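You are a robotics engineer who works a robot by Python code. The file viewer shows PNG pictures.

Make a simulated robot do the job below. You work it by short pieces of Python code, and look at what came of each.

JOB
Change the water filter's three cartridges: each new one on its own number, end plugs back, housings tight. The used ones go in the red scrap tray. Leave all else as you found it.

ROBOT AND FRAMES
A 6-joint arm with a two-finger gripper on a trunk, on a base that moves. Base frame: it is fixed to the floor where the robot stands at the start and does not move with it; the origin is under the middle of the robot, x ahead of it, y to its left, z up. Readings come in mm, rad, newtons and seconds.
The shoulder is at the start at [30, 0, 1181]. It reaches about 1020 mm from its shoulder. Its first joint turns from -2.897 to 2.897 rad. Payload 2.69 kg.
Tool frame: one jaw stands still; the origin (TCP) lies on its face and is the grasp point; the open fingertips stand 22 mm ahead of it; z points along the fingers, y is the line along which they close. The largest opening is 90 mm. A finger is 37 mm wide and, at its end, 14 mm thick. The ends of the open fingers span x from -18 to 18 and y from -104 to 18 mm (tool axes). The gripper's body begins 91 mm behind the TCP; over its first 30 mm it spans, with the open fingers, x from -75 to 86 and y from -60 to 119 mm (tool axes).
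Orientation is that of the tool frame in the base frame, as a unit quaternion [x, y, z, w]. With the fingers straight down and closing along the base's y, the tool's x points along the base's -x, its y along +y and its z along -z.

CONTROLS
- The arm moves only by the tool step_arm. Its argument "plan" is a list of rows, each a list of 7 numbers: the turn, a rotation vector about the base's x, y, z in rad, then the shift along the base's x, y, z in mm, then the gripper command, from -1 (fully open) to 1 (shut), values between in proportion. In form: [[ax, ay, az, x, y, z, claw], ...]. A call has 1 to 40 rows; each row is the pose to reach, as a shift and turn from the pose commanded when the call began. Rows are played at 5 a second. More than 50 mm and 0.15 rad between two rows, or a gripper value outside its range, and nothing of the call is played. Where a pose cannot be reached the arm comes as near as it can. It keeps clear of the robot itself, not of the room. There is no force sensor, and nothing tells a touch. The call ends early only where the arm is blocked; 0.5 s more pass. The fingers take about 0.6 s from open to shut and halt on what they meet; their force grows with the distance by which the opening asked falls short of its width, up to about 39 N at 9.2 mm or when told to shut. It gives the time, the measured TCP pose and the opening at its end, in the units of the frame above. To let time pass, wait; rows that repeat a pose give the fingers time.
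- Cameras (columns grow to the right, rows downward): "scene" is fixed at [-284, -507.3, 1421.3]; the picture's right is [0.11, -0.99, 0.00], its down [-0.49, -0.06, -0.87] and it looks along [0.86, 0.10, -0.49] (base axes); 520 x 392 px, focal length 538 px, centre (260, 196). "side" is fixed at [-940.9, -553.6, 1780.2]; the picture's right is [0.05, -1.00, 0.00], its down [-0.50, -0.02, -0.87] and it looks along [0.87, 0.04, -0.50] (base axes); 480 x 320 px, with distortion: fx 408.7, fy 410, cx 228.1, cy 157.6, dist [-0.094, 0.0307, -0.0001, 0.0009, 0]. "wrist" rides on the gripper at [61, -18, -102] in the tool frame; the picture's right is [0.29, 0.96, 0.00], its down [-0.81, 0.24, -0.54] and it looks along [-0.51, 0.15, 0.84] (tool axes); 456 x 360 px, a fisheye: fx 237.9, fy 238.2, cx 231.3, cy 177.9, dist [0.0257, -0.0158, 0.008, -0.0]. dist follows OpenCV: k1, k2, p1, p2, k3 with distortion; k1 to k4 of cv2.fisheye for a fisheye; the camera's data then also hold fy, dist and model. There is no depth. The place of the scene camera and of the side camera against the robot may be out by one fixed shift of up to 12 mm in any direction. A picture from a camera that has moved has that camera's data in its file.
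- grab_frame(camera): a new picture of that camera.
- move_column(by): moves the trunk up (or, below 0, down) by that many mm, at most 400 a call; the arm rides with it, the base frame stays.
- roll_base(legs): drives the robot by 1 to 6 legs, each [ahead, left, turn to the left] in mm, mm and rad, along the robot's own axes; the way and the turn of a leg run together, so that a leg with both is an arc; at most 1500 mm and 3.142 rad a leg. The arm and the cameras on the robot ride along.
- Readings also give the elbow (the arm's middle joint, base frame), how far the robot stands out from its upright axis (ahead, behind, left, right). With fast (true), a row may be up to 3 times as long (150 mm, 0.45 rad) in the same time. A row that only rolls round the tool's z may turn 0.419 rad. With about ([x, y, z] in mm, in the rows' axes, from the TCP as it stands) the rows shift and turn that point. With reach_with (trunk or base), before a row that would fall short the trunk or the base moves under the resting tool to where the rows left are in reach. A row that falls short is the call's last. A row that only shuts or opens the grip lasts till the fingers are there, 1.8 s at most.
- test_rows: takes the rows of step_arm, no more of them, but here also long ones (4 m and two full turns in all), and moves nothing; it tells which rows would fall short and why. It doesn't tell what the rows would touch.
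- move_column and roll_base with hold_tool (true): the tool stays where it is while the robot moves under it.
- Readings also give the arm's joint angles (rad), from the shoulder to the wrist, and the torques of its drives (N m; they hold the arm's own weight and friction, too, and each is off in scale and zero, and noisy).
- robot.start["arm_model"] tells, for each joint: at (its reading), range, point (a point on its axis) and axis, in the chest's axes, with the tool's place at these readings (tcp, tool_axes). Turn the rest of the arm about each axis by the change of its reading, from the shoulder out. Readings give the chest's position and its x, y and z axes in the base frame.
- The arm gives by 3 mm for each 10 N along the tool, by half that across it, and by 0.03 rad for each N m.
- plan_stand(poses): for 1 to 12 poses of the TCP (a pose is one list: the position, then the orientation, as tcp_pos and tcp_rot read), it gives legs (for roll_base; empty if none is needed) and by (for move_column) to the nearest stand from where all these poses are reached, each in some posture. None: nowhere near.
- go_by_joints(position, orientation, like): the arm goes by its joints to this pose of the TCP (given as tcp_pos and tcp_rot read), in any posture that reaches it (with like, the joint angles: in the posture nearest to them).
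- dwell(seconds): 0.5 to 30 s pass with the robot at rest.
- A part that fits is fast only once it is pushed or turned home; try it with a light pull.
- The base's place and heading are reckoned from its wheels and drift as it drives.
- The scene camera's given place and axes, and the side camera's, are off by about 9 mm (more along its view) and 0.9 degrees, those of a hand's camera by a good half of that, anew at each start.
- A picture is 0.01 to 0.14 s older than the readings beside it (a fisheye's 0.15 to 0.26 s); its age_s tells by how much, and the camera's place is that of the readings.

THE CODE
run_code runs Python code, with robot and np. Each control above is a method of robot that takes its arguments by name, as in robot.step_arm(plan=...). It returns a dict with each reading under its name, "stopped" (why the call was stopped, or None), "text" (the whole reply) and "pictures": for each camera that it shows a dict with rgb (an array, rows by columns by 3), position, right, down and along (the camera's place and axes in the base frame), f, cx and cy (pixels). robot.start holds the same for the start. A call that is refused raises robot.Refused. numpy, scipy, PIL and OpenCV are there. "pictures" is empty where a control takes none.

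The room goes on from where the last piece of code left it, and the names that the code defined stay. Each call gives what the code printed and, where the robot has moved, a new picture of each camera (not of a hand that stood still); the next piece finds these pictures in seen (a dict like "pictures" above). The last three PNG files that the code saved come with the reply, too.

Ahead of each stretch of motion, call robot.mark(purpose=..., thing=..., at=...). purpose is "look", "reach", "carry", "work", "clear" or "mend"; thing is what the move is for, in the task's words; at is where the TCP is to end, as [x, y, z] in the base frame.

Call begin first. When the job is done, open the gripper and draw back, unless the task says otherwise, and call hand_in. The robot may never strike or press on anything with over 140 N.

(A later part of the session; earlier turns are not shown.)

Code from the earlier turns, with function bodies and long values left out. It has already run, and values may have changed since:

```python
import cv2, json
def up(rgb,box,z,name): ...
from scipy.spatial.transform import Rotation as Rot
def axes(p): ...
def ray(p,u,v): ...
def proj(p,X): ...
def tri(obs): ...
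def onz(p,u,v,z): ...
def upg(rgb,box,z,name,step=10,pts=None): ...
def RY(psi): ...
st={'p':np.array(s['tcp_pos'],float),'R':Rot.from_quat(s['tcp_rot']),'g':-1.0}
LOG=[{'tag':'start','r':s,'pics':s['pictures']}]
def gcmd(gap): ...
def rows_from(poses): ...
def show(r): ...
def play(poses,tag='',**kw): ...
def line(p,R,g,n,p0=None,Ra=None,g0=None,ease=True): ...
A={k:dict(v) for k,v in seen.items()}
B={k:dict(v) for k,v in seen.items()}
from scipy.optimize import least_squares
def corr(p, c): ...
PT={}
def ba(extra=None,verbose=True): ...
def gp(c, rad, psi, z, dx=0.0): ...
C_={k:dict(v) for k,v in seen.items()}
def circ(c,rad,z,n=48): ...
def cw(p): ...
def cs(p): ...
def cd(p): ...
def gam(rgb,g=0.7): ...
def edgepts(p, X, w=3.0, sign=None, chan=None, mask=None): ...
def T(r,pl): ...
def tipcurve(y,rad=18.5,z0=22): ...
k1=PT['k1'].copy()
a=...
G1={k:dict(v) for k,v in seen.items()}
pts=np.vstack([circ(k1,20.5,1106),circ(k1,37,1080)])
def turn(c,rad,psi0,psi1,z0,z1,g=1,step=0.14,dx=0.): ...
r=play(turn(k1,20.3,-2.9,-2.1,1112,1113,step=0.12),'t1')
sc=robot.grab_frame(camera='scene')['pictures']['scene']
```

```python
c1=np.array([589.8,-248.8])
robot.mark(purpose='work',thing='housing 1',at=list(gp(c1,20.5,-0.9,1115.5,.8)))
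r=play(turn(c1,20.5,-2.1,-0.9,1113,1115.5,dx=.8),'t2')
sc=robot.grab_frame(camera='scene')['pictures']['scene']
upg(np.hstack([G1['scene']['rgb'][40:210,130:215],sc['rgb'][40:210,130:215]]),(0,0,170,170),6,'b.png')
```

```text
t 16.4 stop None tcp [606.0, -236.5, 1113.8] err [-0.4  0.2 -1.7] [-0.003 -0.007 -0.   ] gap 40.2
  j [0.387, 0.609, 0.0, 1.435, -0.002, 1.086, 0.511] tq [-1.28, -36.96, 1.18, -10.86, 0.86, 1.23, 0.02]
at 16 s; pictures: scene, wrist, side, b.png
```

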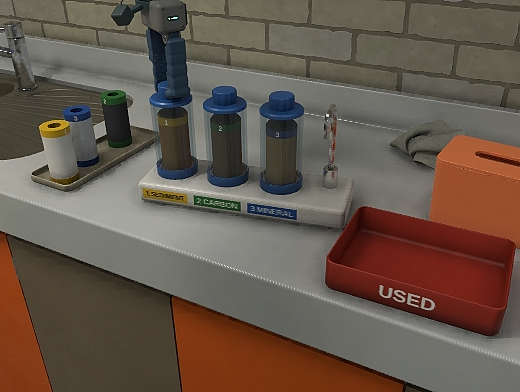

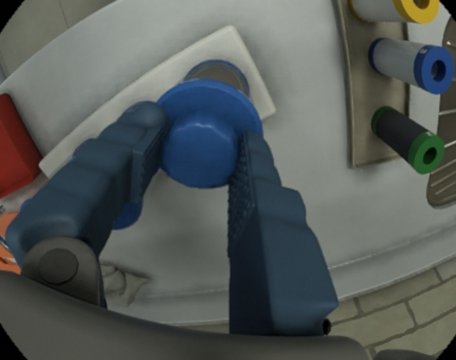

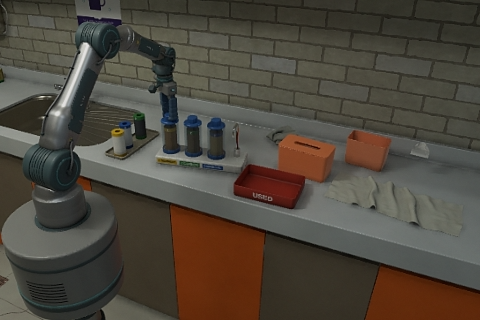

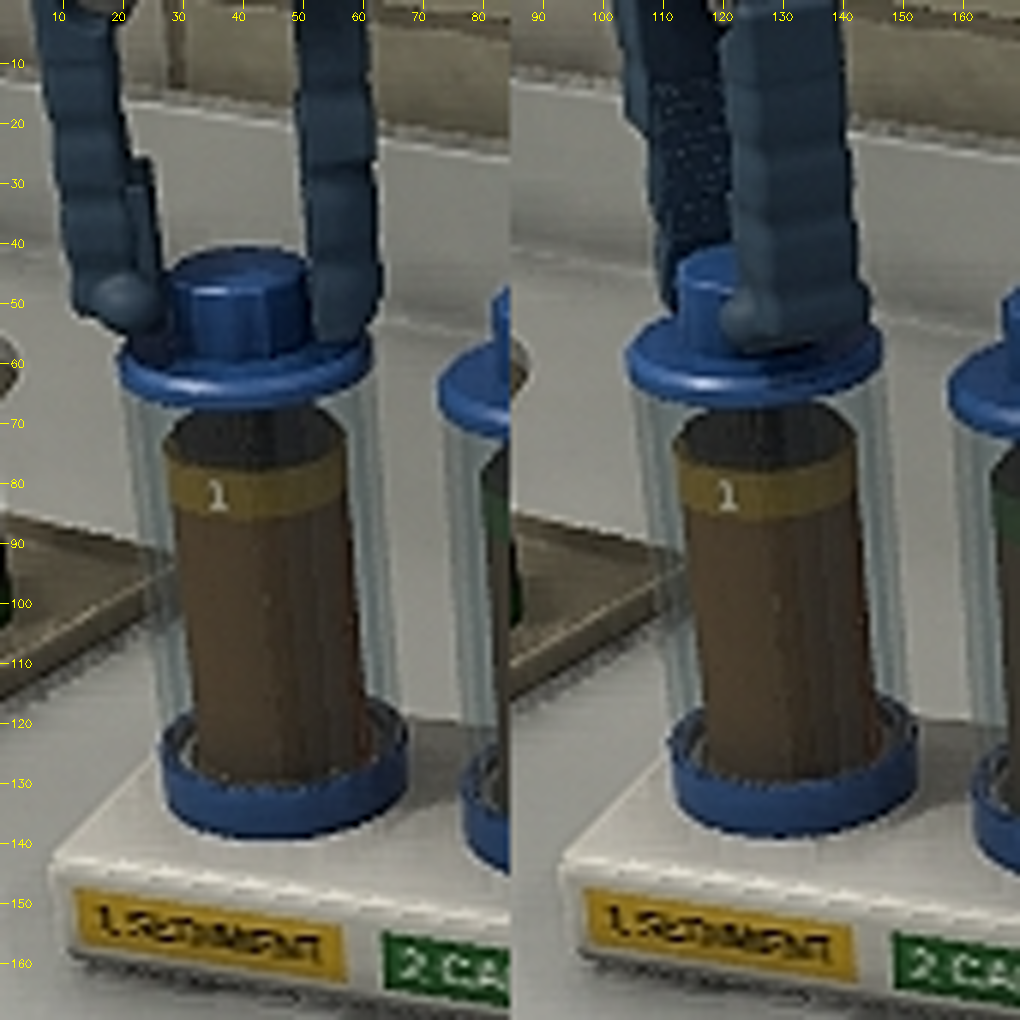

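```python
T2={k:dict(v) for k,v in seen.items()}; rT2=r
def shift(a,b,box):
    x0,y0,x1,y1=box
    A_=cv2.cvtColor(a,cv2.COLOR_RGB2GRAY).astype(np.float32);B_=cv2.cvtColor(b,cv2.COLOR_RGB2GRAY).astype(np.float32)
    a3=a.astype(np.float32);b3=b.astype(np.float32)
    yy,xx=np.mgrid[y0:y1,x0:x1].astype(np.float32)
    def f(d):
        w=cv2.remap(b3,xx+np.float32(d[0]),yy+np.float32(d[1]),cv2.INTER_CUBIC); e=w*d[2]-a3[y0:y1,x0:x1]; return e.ravel()
    from scipy.optimize import minimize
    return minimize(lambda d:(f(d)**2).mean(),[0,-.3,1],method='Nelder-Mead',options={'initial_simplex':[[0,-.3,1],[.5,-.3,1],[0,-1,1],[0,-.3,1.03]]}).x.round(2)
def rise(sc): print('cap',shift(G1['scene']['rgb'],sc['rgb'],(152,102,190,112)),'collar',shift(G1['scene']['rgb'],sc['rgb'],(158,166,197,183)),'label',shift(G1['scene']['rgb'],sc['rgb'],(140,185,195,205)))
rise(T2['scene'])
robot.mark(purpose='work',thing='housing 1',at=list(gp(c1,20.5,0.6,1117,.8)))
r=play(turn(c1,20.5,-0.9,0.6,1115.5,1117,dx=.8),'t3')
sc=robot.grab_frame(camera='scene')['pictures']['scene']; rise(sc)
upg(np.hstack([G1['scene']['rgb'][40:210,130:215],sc['rgb'][40:210,130:215]]),(0,0,170,170),6,'b.png')
```

```text
cap [-0.09 -0.42  1.02] collar [ 0.13 -0.4   1.03] label [-0.01  0.    1.  ]
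t 18.9 stop None tcp [579.3, -230.1, 1114.6] err [ 0.4  1.3 -2.4] [ 0.008 -0.004  0.003] gap 40.2
  j [0.4, 0.546, 0.0, 1.543, 0.007, 1.047, -1.007] tq [-1.65, -37.79, 1.17, -10.78, 0.95, 1.55, 0.05]
cap [-0.28 -0.75  0.98] collar [ 0.22 -0.71  1.06] label [-0.01 -0.01  1.  ]
at 19 s; pictures: scene, wrist, side, b.png
```

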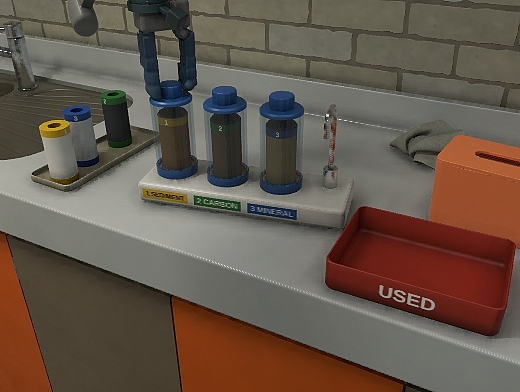

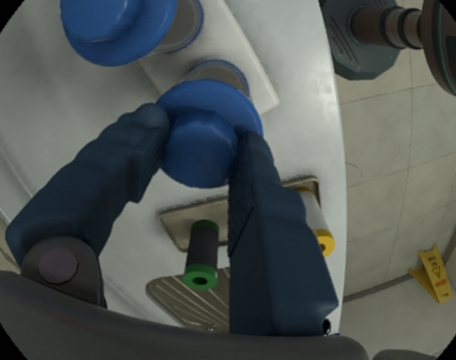

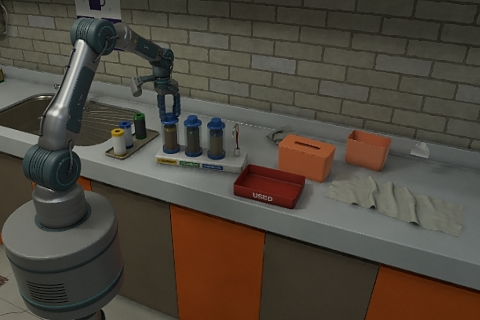

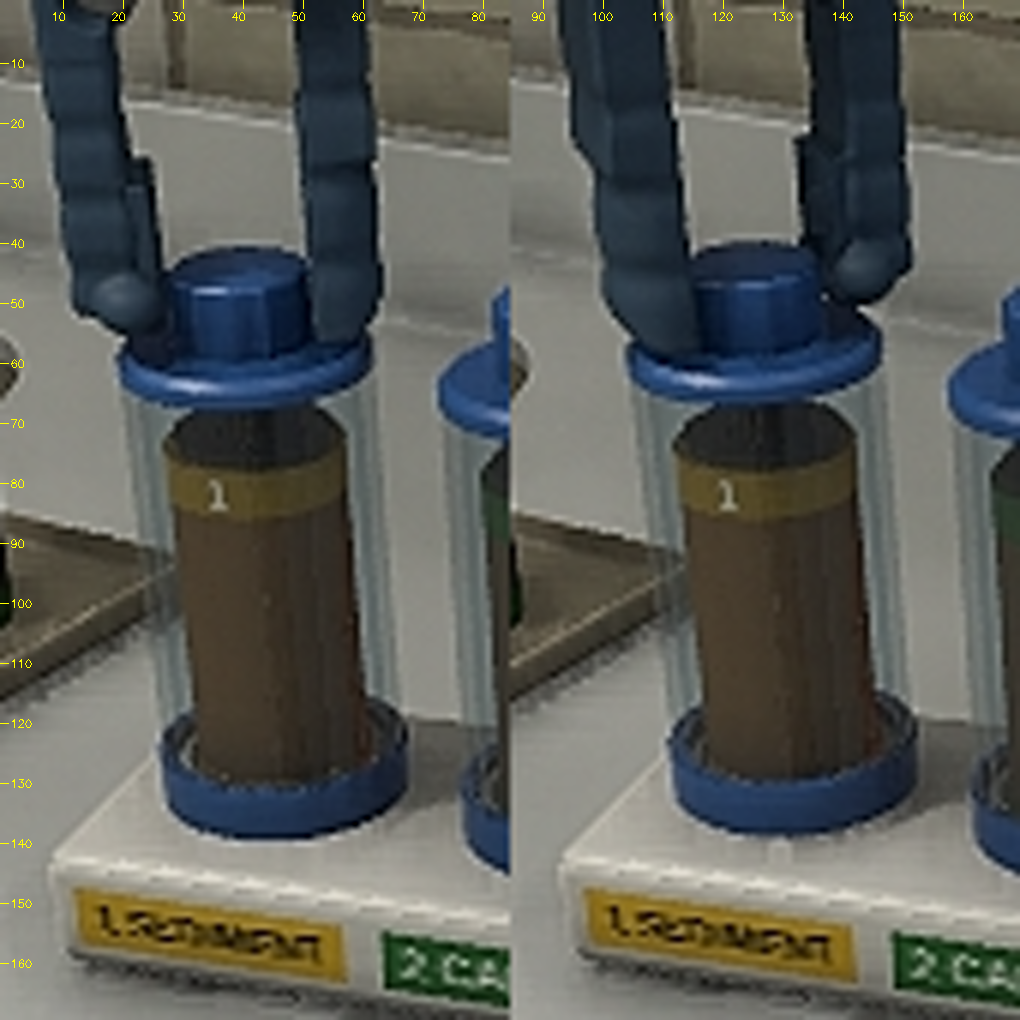

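```python
T3={k:dict(v) for k,v in seen.items()}; rT3=r
c1=np.array([590.4,-249.6])
robot.mark(purpose='work',thing='housing 1',at=list(gp(c1,20.5,1.7,1117.5,.8)))
r=play(turn(c1,20.5,0.6,1.7,1117,1117.5,dx=.8),'t4')
sc=robot.grab_frame(camera='scene')['pictures']['scene']; rise(sc)
```

```text
t 20.9 stop None tcp [569.0, -249.7, 1115.7] err [-1.   1.7 -1.8] [0.004 0.005 0.002] gap 40.2
  j [0.436, 0.548, 0.0, 1.536, 0.003, 1.058, -2.138] tq [0.82, -39.31, 0.9, -13.8, -0.01, 0.11, 0.13]
cap [-0.28 -0.79  1.  ] collar [ 0.13 -0.83  1.08] label [-0. -0.  1.]
at 21 s; pictures: scene, wrist, side
```

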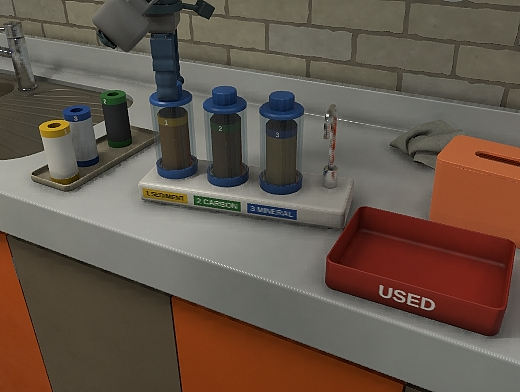

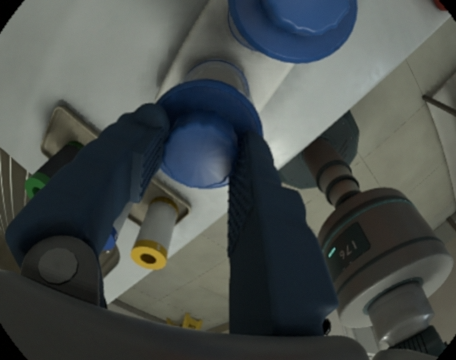

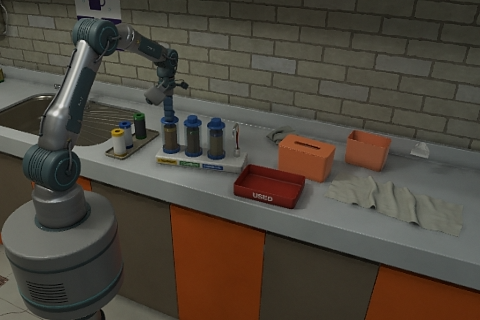

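```python
T4={k:dict(v) for k,v in seen.items()}; rT4=r
robot.mark(purpose='work',thing='housing 1',at=list(gp(c1,20.5,2.5,1117.8,.8)))
r=play(turn(c1,20.5,1.7,2.5,1117.5,1117.8,dx=.8),'t5')
sc=robot.grab_frame(camera='scene')['pictures']['scene']; rise(sc)
```

```text
t 22.4 stop None tcp [577.2, -264.1, 1116.4] err [-0.3  1.4 -1.4] [0.001 0.01  0.005] gap 40.2
  j [0.45, 0.581, 0.0, 1.48, -0.002, 1.086, -2.957] tq [1.78, -39.6, 0.81, -15.16, -0.06, -1.19, 0.11]
cap [-0.47 -1.37  0.95] collar [ 0.31 -0.93  1.11] label [0.01 0.   1.  ]
at 22 s; pictures: scene, wrist, side
```

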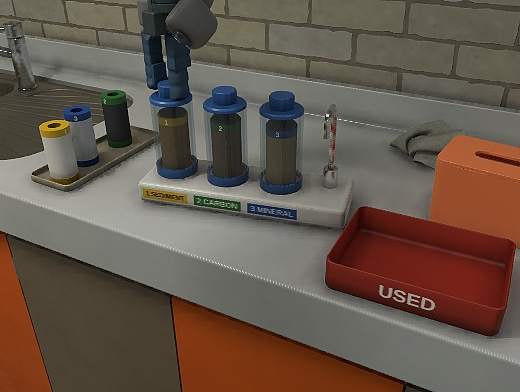

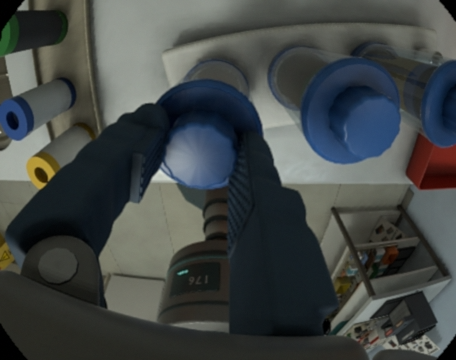

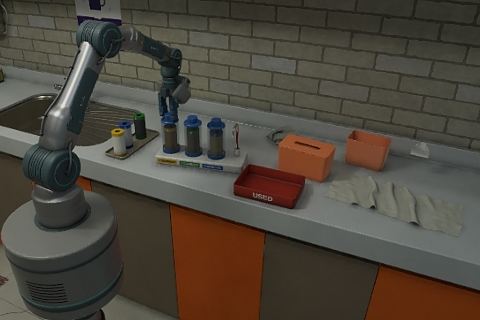

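```python
T5={k:dict(v) for k,v in seen.items()}; rT5=r
dat=[(-2.9,gp([588.9,-248.9],20.3,-2.9,0),.53-.17,.7-.32),(-2.1,gp([588.9,-248.9],20.3,-2.1,0),.83-.3,1.94-.1),(-.9,gp([589.8,-248.8],20.5,-.9,0,.8),.86-.3,1.23),
(.6,gp([589.8,-248.8],20.5,.6,0,.8),.95-.1,1.55-.15),(1.7,gp(c1,20.5,1.7,0,.8),-.06,.11-.35),(2.5,gp(c1,20.5,2.5,0,.8),-.11,-1.19-.4)]
er=np.array([np.cos(.42),-np.sin(.42)]);et=np.array([np.sin(.42),np.cos(.42)])
def f(x): return np.concatenate([p[:2]+.17*(t5/.25*er-t4/.217*et)-gp(x[:2],x[2],ps,0,x[3])[:2] for ps,p,t4,t5 in dat])
so=least_squares(f,[590,-249,20.5,0]);print(so.x.round(2),so.fun.round(1))
c1=so.x[:2].copy()
def roll(c,psi1,g,step=0.40,tag='roll'):
    # pure roll about the vertical through c, from the commanded pose
    psi0=st['psi']; n=int(np.ceil(abs(psi1-psi0)/step))+1
    w=np.ones(n); w[0]=w[-1]=.5; ang=np.cumsum(w)/w.sum()*(psi1-psi0)
    ab=[float(c[0]-st['p'][0]),float(c[1]-st['p'][1]),0.]
    r=robot.step_arm(plan=[[0,0,float(a),0,0,0,float(g)] for a in ang],about=ab)
    if r['stopped']:
        print('STOPPED',r['text']); st['p']=np.array(r['tcp_pos'],float); st['R']=Rot.from_quat(r['tcp_rot']); return r
    cc=np.array([c[0],c[1],st['p'][2]]); Q=Rot.from_rotvec([0,0,psi1-psi0])
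    st['p']=cc+Q.apply(st['p']-cc); st['R']=Q*st['R']; st['psi']=psi1; st['g']=g
    LOG.append({'tag':tag,'r':r,'pics':{}}); show(r); return r
robot.mark(purpose='work',thing='housing 1',at=list(gp(c1,20.5,-2.736,1114.5)))
r=play([(gp(c1,20.5,2.5,1115.5,.5),RY(2.5),gcmd(50)),(gp(c1,22,2.5,1115.5),RY(2.5),gcmd(50)),(gp(c1,24.5,2.5,1115.5),RY(2.5),gcmd(50))],'open')
st['psi']=2.5
r=roll(c1,-2.736,gcmd(50))
```

```text
[ 590.07 -249.33   20.31    0.92] [-0.2  0.3  0.3  0.3  0.4  0.   0.1 -0.4  0.  -0.3 -0.6  0. ]
t 23.5 stop None tcp [576.4, -268.4, 1116.5] err [1.  0.6 1. ] [0.005 0.003 0.001] gap 49.8
  j [0.459, 0.578, 0.0, 1.485, 0.003, 1.079, -2.962] tq [1.32, -34.08, 1.1, -10.24, 0.2, 0.17, -0.03]
Traceback (most recent call last):
  File "code22", line 23, in <module>
    r=roll(c1,-2.736,gcmd(50))
  File "code22", line 14, in roll
    r=robot.step_arm(plan=[[0,0,float(a),0,0,0,float(g)] for a in ang],about=ab)
Refused: row 1 steps farther than a row can; nothing moved
at 23 s; pictures: scene, wrist, side
```

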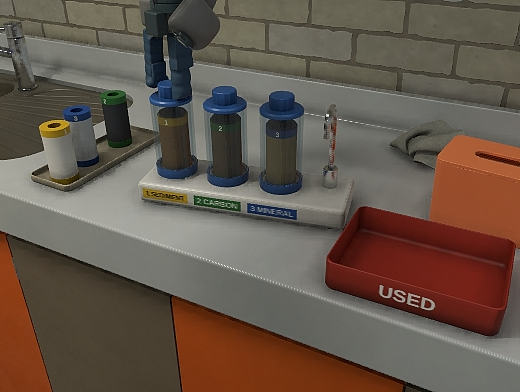

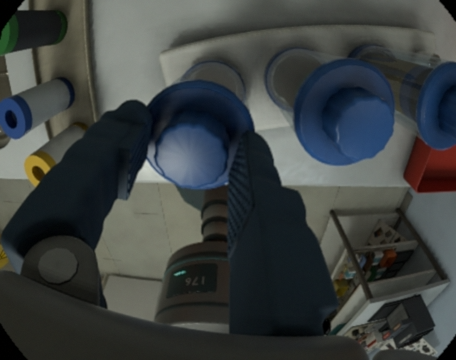

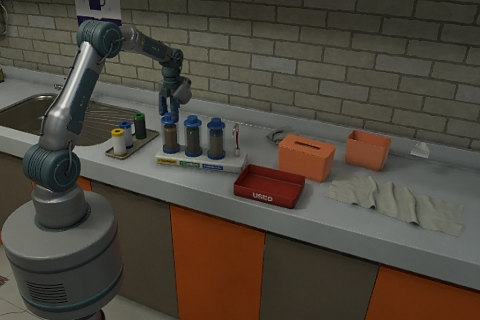

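```python
O1={k:dict(v) for k,v in seen.items()}; rO1=r
def turn2(c,rad,psi0,psi1,z0,z1,g=1,step=0.28,dx=0.):
    n=int(np.ceil(abs(psi1-psi0)/step))+1
    w=np.ones(n); w[0]=w[-1]=.5; f=np.cumsum(w)/w.sum()
    return [(gp(c,rad,psi0+(psi1-psi0)*t,z0+(z1-z0)*t,dx),RY(psi0+(psi1-psi0)*t),g) for t in f]
ps=-2.736
a=turn2(c1,24.5,2.5,ps,1115.5,1114.3,g=gcmd(50))
a+=[(gp(c1,21,ps,1114.2),RY(ps),gcmd(46)),(gp(c1,20.3,ps,1114.2),RY(ps),gcmd(44))]
r=play(a,'back',fast=True)
r=play([(st['p'],st['R'],1)],'grip')
```

```text
t 28.0 stop None tcp [597.4, -267.6, 1116.4] err [-0.7  0.4  2.2] [ 0.     0.    -0.001] gap 43.9
  j [0.442, 0.625, 0.0, 1.403, 0.003, 1.108, 2.293] tq [-0.2, -35.51, 0.83, -10.26, 0.28, 0.73, 0.0]
t 28.9 stop None tcp [597.2, -267.1, 1116.4] err [-0.9  0.9  2.2] [-0.002 -0.002  0.001] gap 39.9
  j [0.44, 0.625, 0.0, 1.405, 0.002, 1.108, 2.293] tq [0.3, -33.62, 0.89, -11.1, 0.26, 0.11, -0.02]
at 29 s; pictures: scene, wrist, side
```

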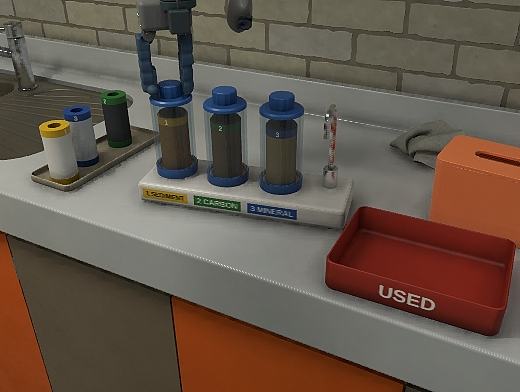

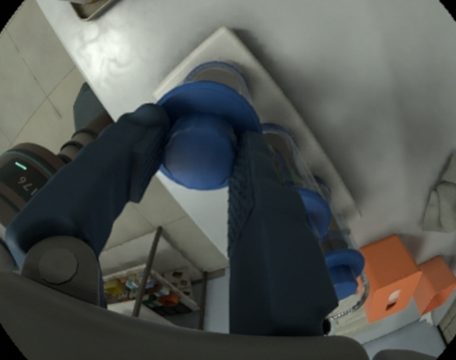

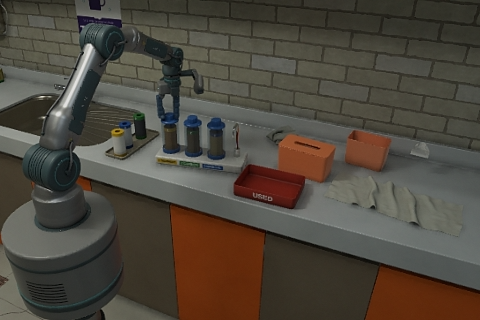

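```python
G2={k:dict(v) for k,v in seen.items()}; rG2=r
robot.mark(purpose='work',thing='housing 1',at=list(gp(c1,20.3,-1.5,1117.7)))
a=turn(c1,20.3,ps,-1.5,1115.5,1117.7)
r=play(a,'t6')
sc=robot.grab_frame(camera='scene')['pictures']['scene']; rise(sc)
```

```text
t 31.1 stop None tcp [610.2, -247.0, 1116.3] err [-0.1  0.9 -1.4] [-0.     0.003 -0.001] gap 39.9
  j [0.403, 0.63, 0.0, 1.395, 0.0, 1.114, 1.098] tq [0.92, -41.82, 0.98, -14.21, 0.05, 0.08, 0.14]
cap [-0.76 -1.56  1.  ] collar [ 0.46 -0.91  1.09] label [0. 0. 1.]
at 31 s; pictures: scene, wrist, side
```

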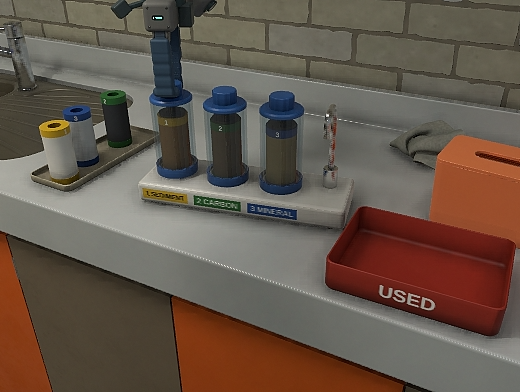

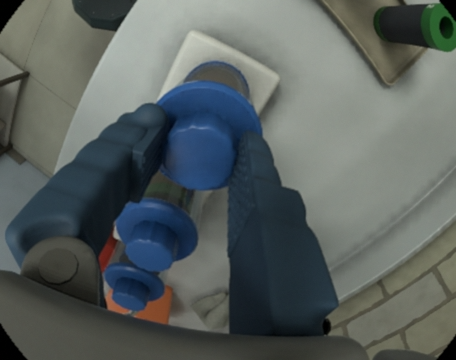

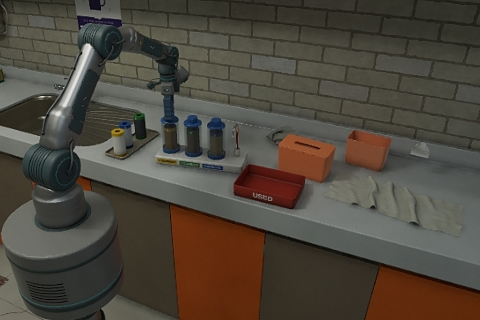

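```python
T6={k:dict(v) for k,v in seen.items()}; rT6=r
def avg(cam,n=6):
    ps_=[robot.grab_frame(camera=cam)['pictures'][cam] for i in range(n)]
    q=dict(ps_[0]); q['rgb']=np.clip(np.mean([p['rgb'].astype(float) for p in ps_],0)+.5,0,255).astype(np.uint8); return q
seq=[G1,T2,T3,T4,T5,O1,G2,T6]
upg(np.hstack([q['scene']['rgb'][75:190,160:185] for q in seq]),(0,0,200,115),7,'a.png')
def vedge(rgb,x0,x1,y0,y1):
    im=rgb.astype(float); b=(im[...,2]-im[...,0])[y0:y1,x0:x1]; s_=(b-b[-1])/(b[0]-b[-1]); return round(y0+s_.sum(0).mean(),2)
for q,t in zip(seq,[0,2,3.5,4.6,5.4,5.4,5.4,6.64]):
    print(t,vedge(q['scene']['rgb'],166,186,175,183))
```

```text
0 179.55
2 179.17
3.5 178.96
4.6 178.72
5.4 178.61
5.4 178.61
5.4 178.62
6.64 178.36
at 31 s; pictures: a.png
```

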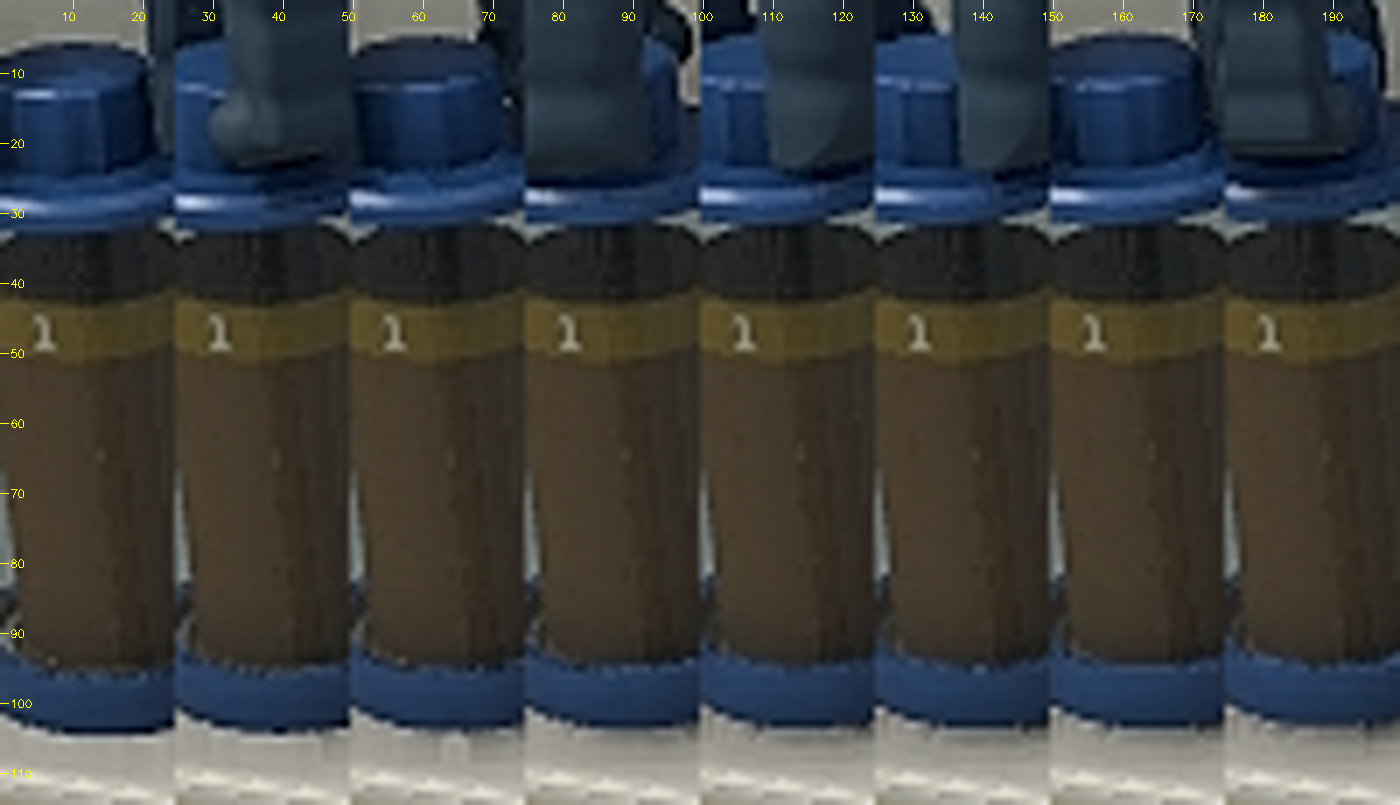

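```python
def ve1(): return vedge(robot.grab_frame(camera='scene')['pictures']['scene']['rgb'],166,186,174,183)
robot.mark(purpose='work',thing='housing 1',at=list(gp(c1,20.3,0,1118.2)))
r=play(turn(c1,20.3,-1.5,0.0,1117.7,1118.2),'t7'); print(ve1())
```

```text
t 33.6 stop None tcp [589.4, -228.5, 1116.9] err [-0.7  0.5 -1.3] [0.    0.    0.006] gap 39.9
  j [0.387, 0.567, 0.0, 1.503, 0.0, 1.066, -0.393] tq [0.28, -37.03, 1.58, -12.5, 0.41, 0.71, 0.06]
178.02
at 34 s; pictures: scene, wrist, side
```

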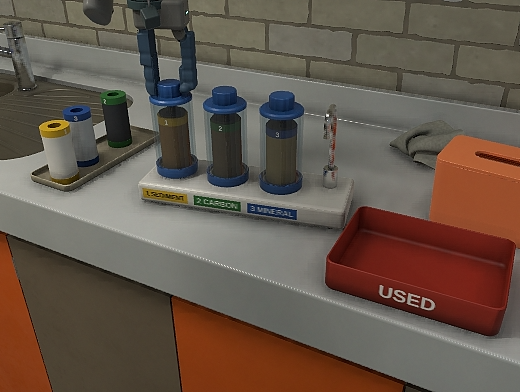

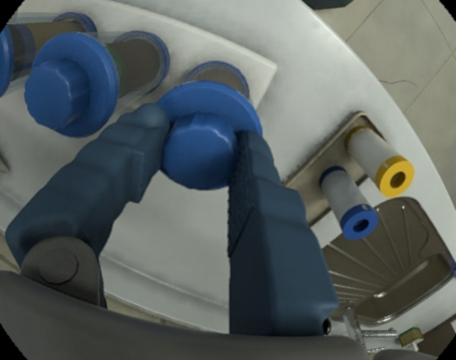

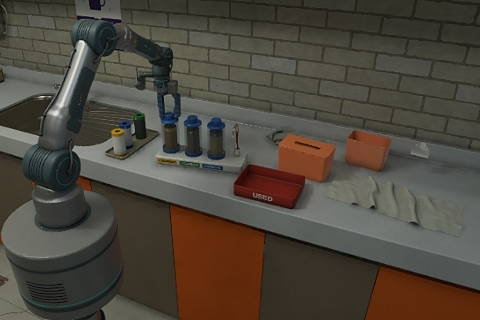

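```python
T7={k:dict(v) for k,v in seen.items()}; rT7=r
robot.mark(purpose='work',thing='housing 1',at=list(gp(c1,20.3,1.5,1119)))
r=play(turn(c1,20.3,0.0,1.5,1118.2,1119),'t8'); print(ve1())
```

```text
t 36.2 stop None tcp [569.4, -247.3, 1117.5] err [-0.4  0.6 -1.5] [0.006 0.003 0.001] gap 39.9
  j [0.433, 0.543, 0.0, 1.541, 0.007, 1.058, -1.936] tq [0.67, -38.73, 0.84, -14.7, -0.16, 0.03, 0.12]
177.85
at 36 s; pictures: scene, wrist, side
```

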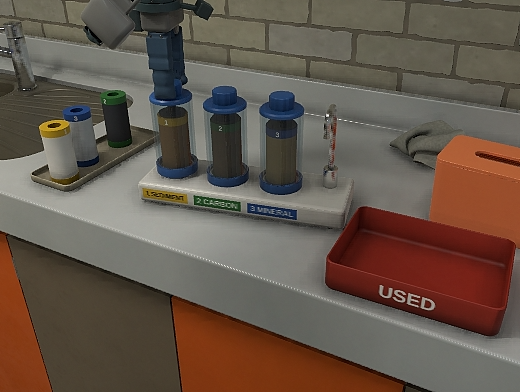

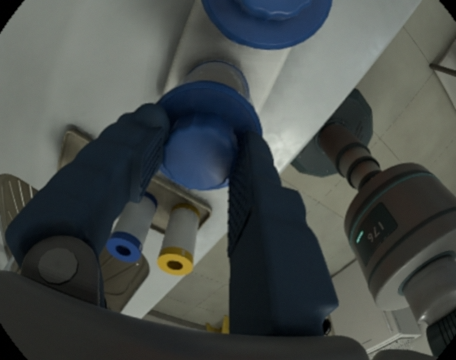

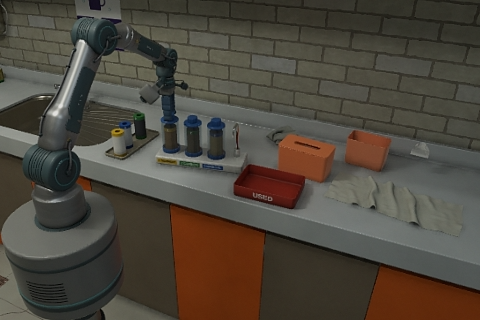

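```python
T8={k:dict(v) for k,v in seen.items()}; rT8=r
robot.mark(purpose='work',thing='housing 1',at=list(gp(c1,20.3,2.5,1119.4)))
r=play(turn(c1,20.3,1.5,2.5,1119,1119.4),'t9'); print(ve1())
```

```text
t 38.2 stop None tcp [577.3, -265.3, 1118.7] err [-0.6  0.3 -0.7] [0.001 0.01  0.001] gap 39.9
  j [0.45, 0.579, 0.0, 1.477, 0.0, 1.089, -2.951] tq [0.9, -41.12, 1.08, -13.87, 0.35, -0.32, -0.03]
177.77
at 38 s; pictures: scene, wrist, side
```

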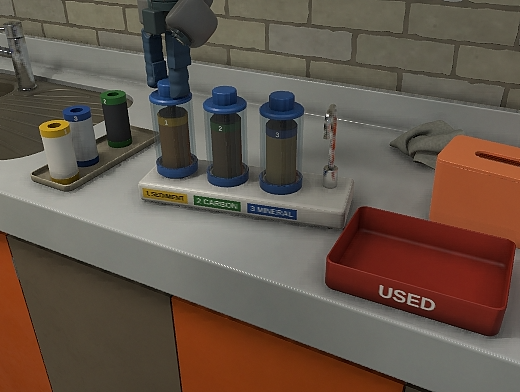

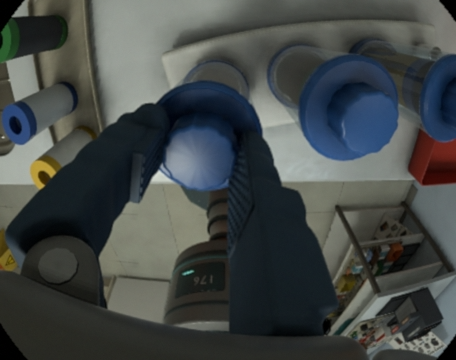

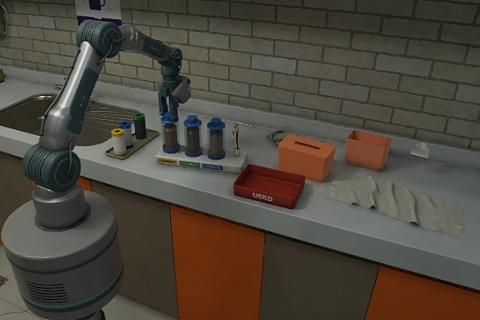

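```python
T9={k:dict(v) for k,v in seen.items()}; rT9=r
print([ve1() for i in range(6)])
seq=[A,B,C_,G1,T2,T3,T4,T5,O1,G2,T6,T7,T8,T9]
for q,t in zip(seq,[0,0,0,0,2,3.5,4.6,5.4,5.4,5.4,6.64,8.14,9.64,10.64]):
    im=q['scene']['rgb']
    print(t,vedge(im,166,186,174,183),vedge(im,162,190,174,183),vedge(im,164,180,104,111) )
upg(np.hstack([q['scene']['rgb'][150:190,150:202] for q in [G1,T5,T9]]),(0,0,156,40),9,'a.png')
upg(np.hstack([gam(q['wrist']['rgb'][40:200,150:280],.6) for q in [T5,T9]]),(0,0,260,160),5,'b.png')
```

```text
[np.float64(177.74), np.float64(177.71), np.float64(177.79), np.float64(177.75), np.float64(177.73), np.float64(177.73)]
0 179.49 179.09 107.9
0 179.48 179.08 107.89
0 179.45 179.04 107.91
0 179.44 179.06 107.82
2 179.08 178.7 107.9
3.5 178.88 178.48 107.17
4.6 178.63 178.25 107.13
5.4 178.51 178.12 106.75
5.4 178.53 178.16 106.73
5.4 178.53 178.14 106.74
6.64 178.28 177.95 106.66
8.14 178.04 177.72 106.13
9.64 177.9 177.54 105.95
10.64 177.75 177.41 105.89
at 38 s; pictures: a.png, b.png
```

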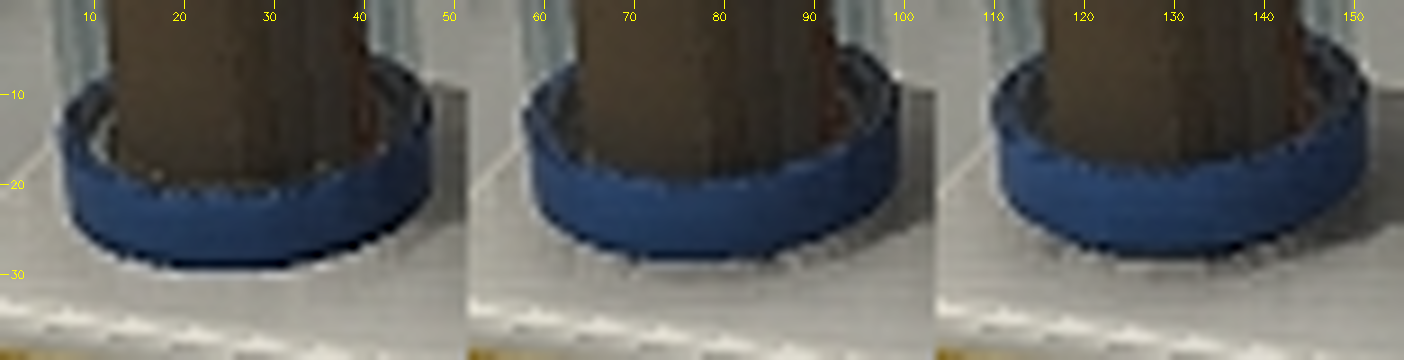

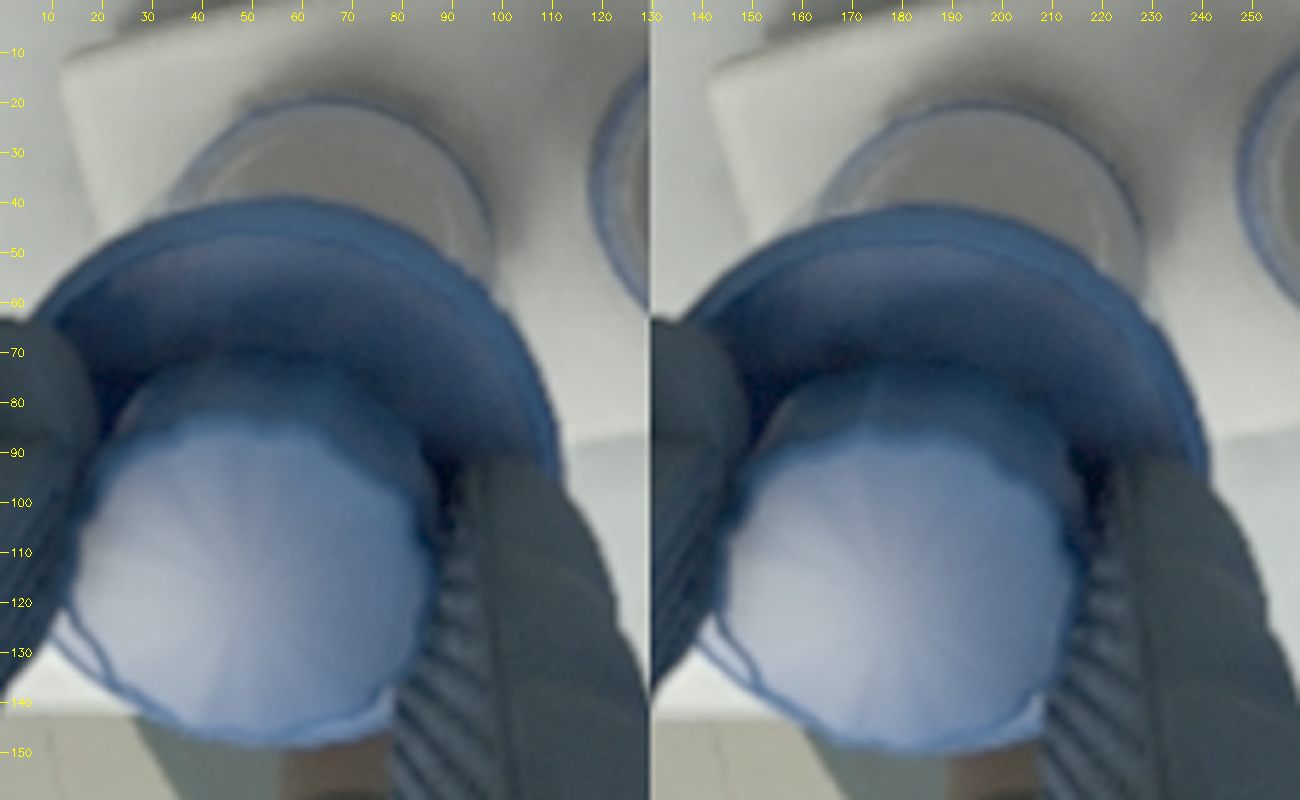

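```python
def regrip(c,psi0,psi1,z0,z1):
    a=[(gp(c,20.3,psi0,z0),RY(psi0),gcmd(50)),(gp(c,21.5,psi0,z0),RY(psi0),gcmd(50)),(gp(c,24.5,psi0,z0+.5),RY(psi0),gcmd(50))]
    a+=turn2(c,24.5,psi0,psi1,z0+.5,z1,g=gcmd(50))
    a+=[(gp(c,21,psi1,z1),RY(psi1),gcmd(46)),(gp(c,20.3,psi1,z1),RY(psi1),gcmd(44)),(gp(c,20.3,psi1,z1),RY(psi1),1)]
    return play(a,'regrip',fast=True)
robot.mark(purpose='work',thing='housing 1',at=list(gp(c1,20.3,-0.6,1120)))
r=regrip(c1,2.5,-2.75,1117,1116)
if not r['stopped'] and 38<r['finger_gap']<42:
    r=play(turn(c1,20.3,-2.75,-0.6,1117.3,1120),'t10'); print(ve1())
```

```text
t 43.9 stop None tcp [596.8, -267.6, 1117.9] err [-1.   0.5  1.9] [-0.005  0.003 -0.001] gap 40.1
  j [0.438, 0.623, 0.0, 1.405, -0.003, 1.112, 2.313] tq [-0.94, -37.35, 0.68, -11.03, 0.59, 0.54, 0.02]
t 47.5 stop None tcp [602.0, -231.8, 1118.0] err [ 0.5  0.8 -2. ] [-0.002 -0.006  0.005] gap 40.1
  j [0.386, 0.588, 0.0, 1.459, 0.0, 1.082, 0.209] tq [0.03, -42.96, 1.19, -13.92, 0.4, 0.81, 0.01]
177.34
at 47 s; pictures: scene, wrist, side
```

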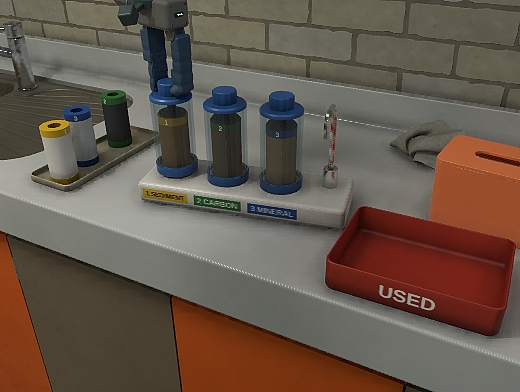

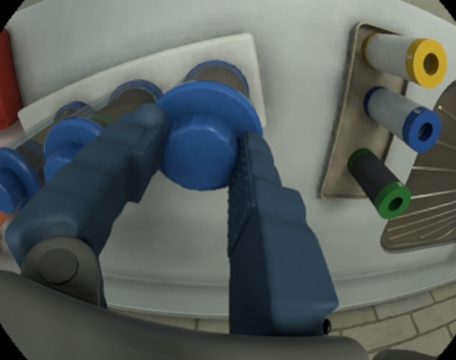

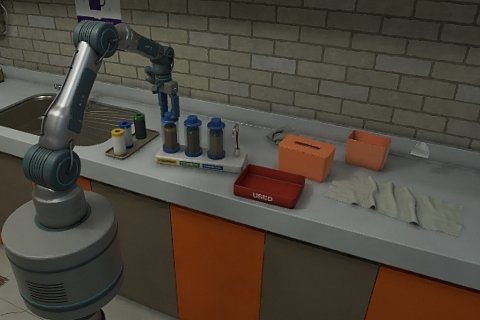

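```python
T10={k:dict(v) for k,v in seen.items()}; rT10=r
robot.mark(purpose='work',thing='housing 1',at=list(gp(c1,20.3,1.0,1120.5)))
r=play(turn(c1,20.3,-0.6,1.0,1120,1120.5),'t11'); print(ve1())
```

```text
t 50.2 stop None tcp [572.4, -238.0, 1119.5] err [-0.6  0.4 -1. ] [ 0.006 -0.003  0.003] gap 40.1
  j [0.415, 0.538, 0.0, 1.546, 0.009, 1.054, -1.422] tq [0.64, -38.33, 0.68, -14.38, -0.05, 0.0, 0.12]
177.04
at 50 s; pictures: scene, wrist, side
```

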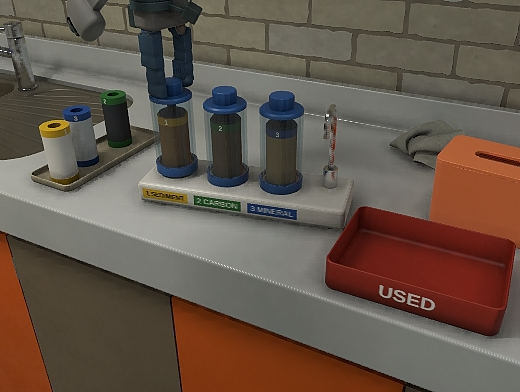

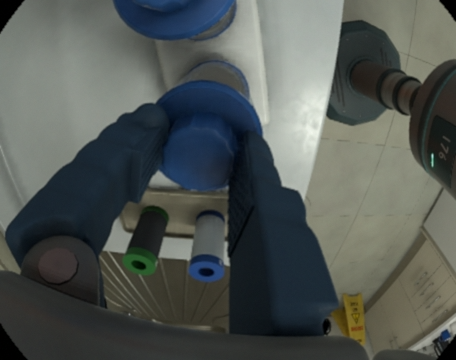

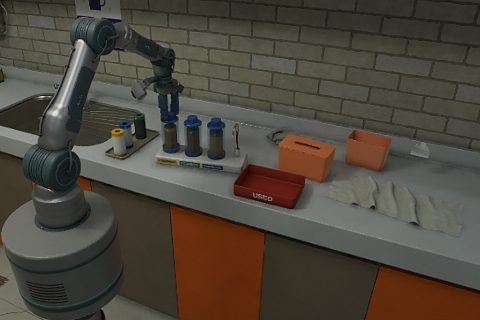

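```python
T11={k:dict(v) for k,v in seen.items()}; rT11=r
robot.mark(purpose='work',thing='housing 1',at=list(gp(c1,20.3,2.52,1121.2)))
r=play(turn(c1,20.3,1.0,2.52,1120.5,1121.2),'t12'); print(ve1())
```

```text
t 52.7 stop None tcp [578.0, -264.8, 1120.1] err [-0.2  1.  -1.1] [ 0.001  0.008 -0.   ] gap 40.1
  j [0.449, 0.574, 0.0, 1.48, -0.002, 1.089, -2.969] tq [-0.39, -40.43, 1.2, -13.49, 0.6, 0.39, -0.12]
176.74
at 53 s; pictures: scene, wrist, side
```

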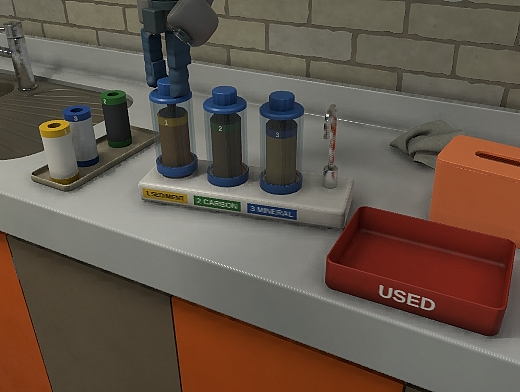

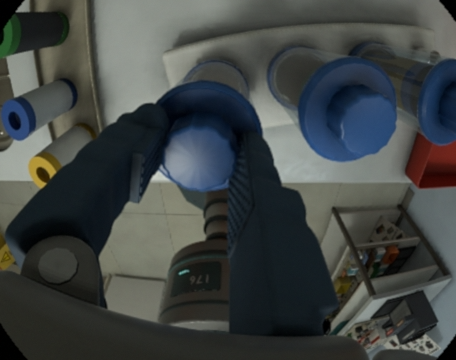

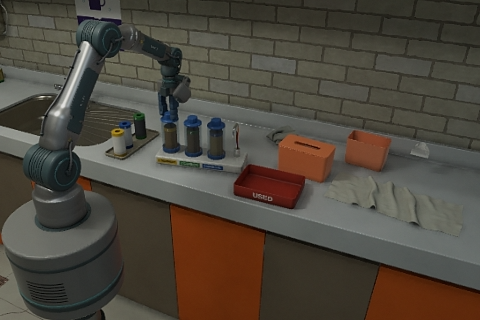

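```python
T12={k:dict(v) for k,v in seen.items()}; rT12=r
robot.mark(purpose='work',thing='housing 1',at=list(gp(c1,20.3,2.52,1124)))
r=play([(gp(c1,20.3,2.52,1124),RY(2.52),1)],'pull'); print(ve1())
```

```text
t 53.0 stop None tcp [578.0, -264.8, 1120.1] err [-0.2  1.  -3.9] [ 0.001  0.008 -0.   ] gap 40.1
  j [0.449, 0.572, 0.0, 1.482, -0.003, 1.087, -2.967] tq [-0.22, -46.68, 0.43, -16.58, 0.66, 0.52, -0.01]
176.78
at 53 s; pictures: scene, wrist, side
```

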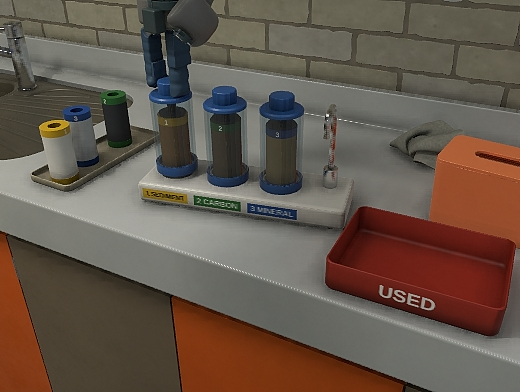

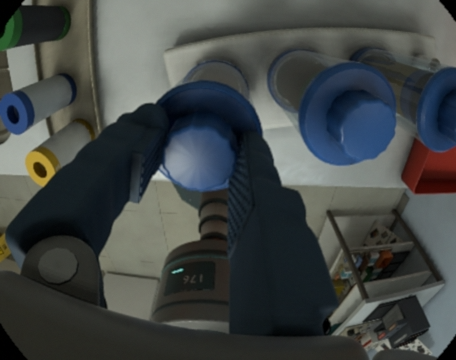

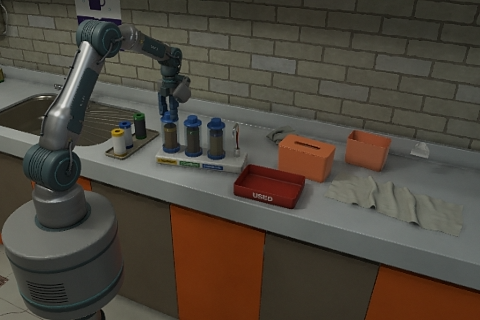

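```python
robot.mark(purpose='work',thing='housing 1',at=list(gp(c1,20.3,0.4,1122.2)))
r=regrip(c1,2.52,-2.75,1118.8,1118)
if not r['stopped'] and 38<r['finger_gap']<42:
    r=play(turn(c1,20.3,-2.75,-1.2,1119.3,1121.6),'t13'); print(ve1())
```

```text
t 58.8 stop None tcp [597.3, -267.7, 1118.9] err [-0.5  0.4  0.9] [-0.003  0.004  0.001] gap 40.0
  j [0.44, 0.625, 0.0, 1.398, -0.002, 1.119, 2.311] tq [0.24, -35.65, 0.17, -12.85, 0.33, -0.68, 0.15]
t 61.6 stop None tcp [608.2, -241.7, 1119.1] err [-0.8  0.3 -2.5] [-0.004 -0.002  0.011] gap 40.0
  j [0.393, 0.613, 0.0, 1.414, -0.005, 1.107, 0.799] tq [-0.82, -44.29, 0.98, -13.77, 0.72, 1.08, 0.1]
176.56
at 62 s; pictures: scene, wrist, side
```

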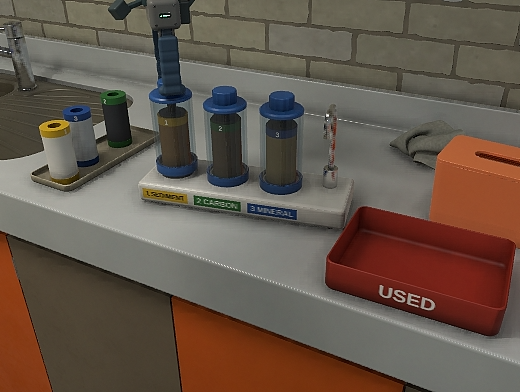

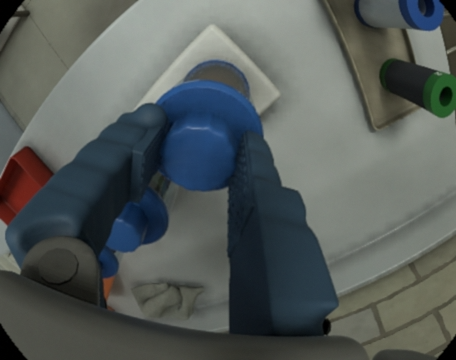

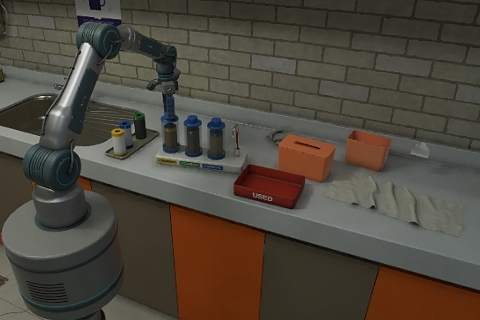

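```python
T13={k:dict(v) for k,v in seen.items()}; rT13=r
robot.mark(purpose='work',thing='housing 1',at=list(gp(c1,20.3,0.4,1122.2)))
r=play(turn(c1,20.3,-1.2,0.4,1121.6,1122.2),'t14'); print(ve1())
```

```text
t 64.3 stop None tcp [582.0, -229.6, 1120.3] err [-0.2  1.  -1.9] [ 0.006 -0.007  0.001] gap 40.0
  j [0.396, 0.546, 0.0, 1.529, 0.007, 1.059, -0.803] tq [1.66, -42.12, 1.2, -14.35, 0.38, 0.35, -0.03]
176.29
at 64 s; pictures: scene, wrist, side
```

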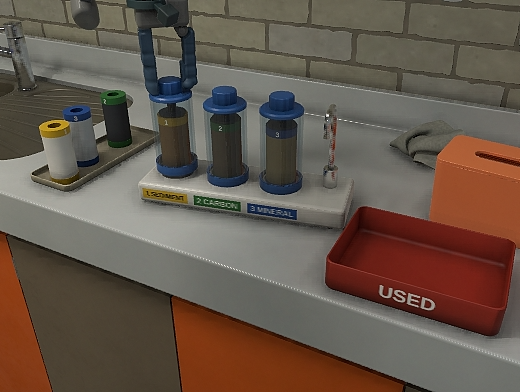

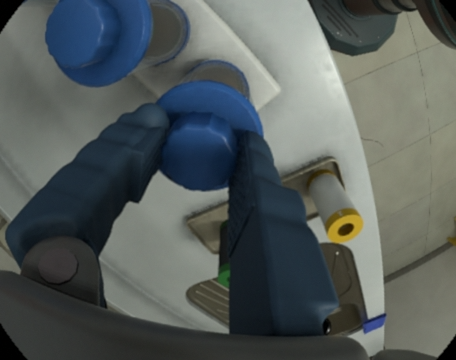

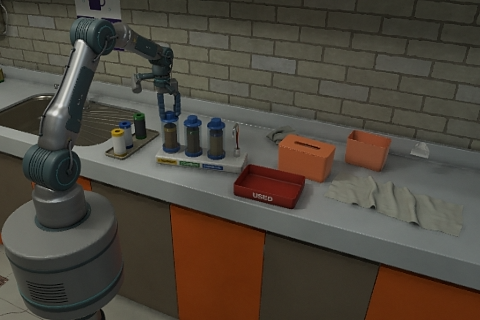

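```python
T14={k:dict(v) for k,v in seen.items()}; rT14=r
robot.mark(purpose='work',thing='housing 1',at=list(gp(c1,20.3,2.52,1123)))
r=play(turn(c1,20.3,0.4,2.52,1122.2,1123),'t15'); print(ve1())
q=avg('scene',8)
upg(gam(q['rgb'],.8),(145,140,260,200),11,'a.png')
```

```text
t 68.0 stop None tcp [577.7, -264.4, 1124.9] err [-0.5  1.4  1.9] [ 0.006  0.004 -0.   ] gap 40.0
  j [0.45, 0.574, 0.0, 1.47, 0.003, 1.098, -2.972] tq [0.78, -36.05, 1.33, -11.48, 0.18, 0.1, 0.12]
176.57
at 68 s; pictures: scene, wrist, side, a.png
```

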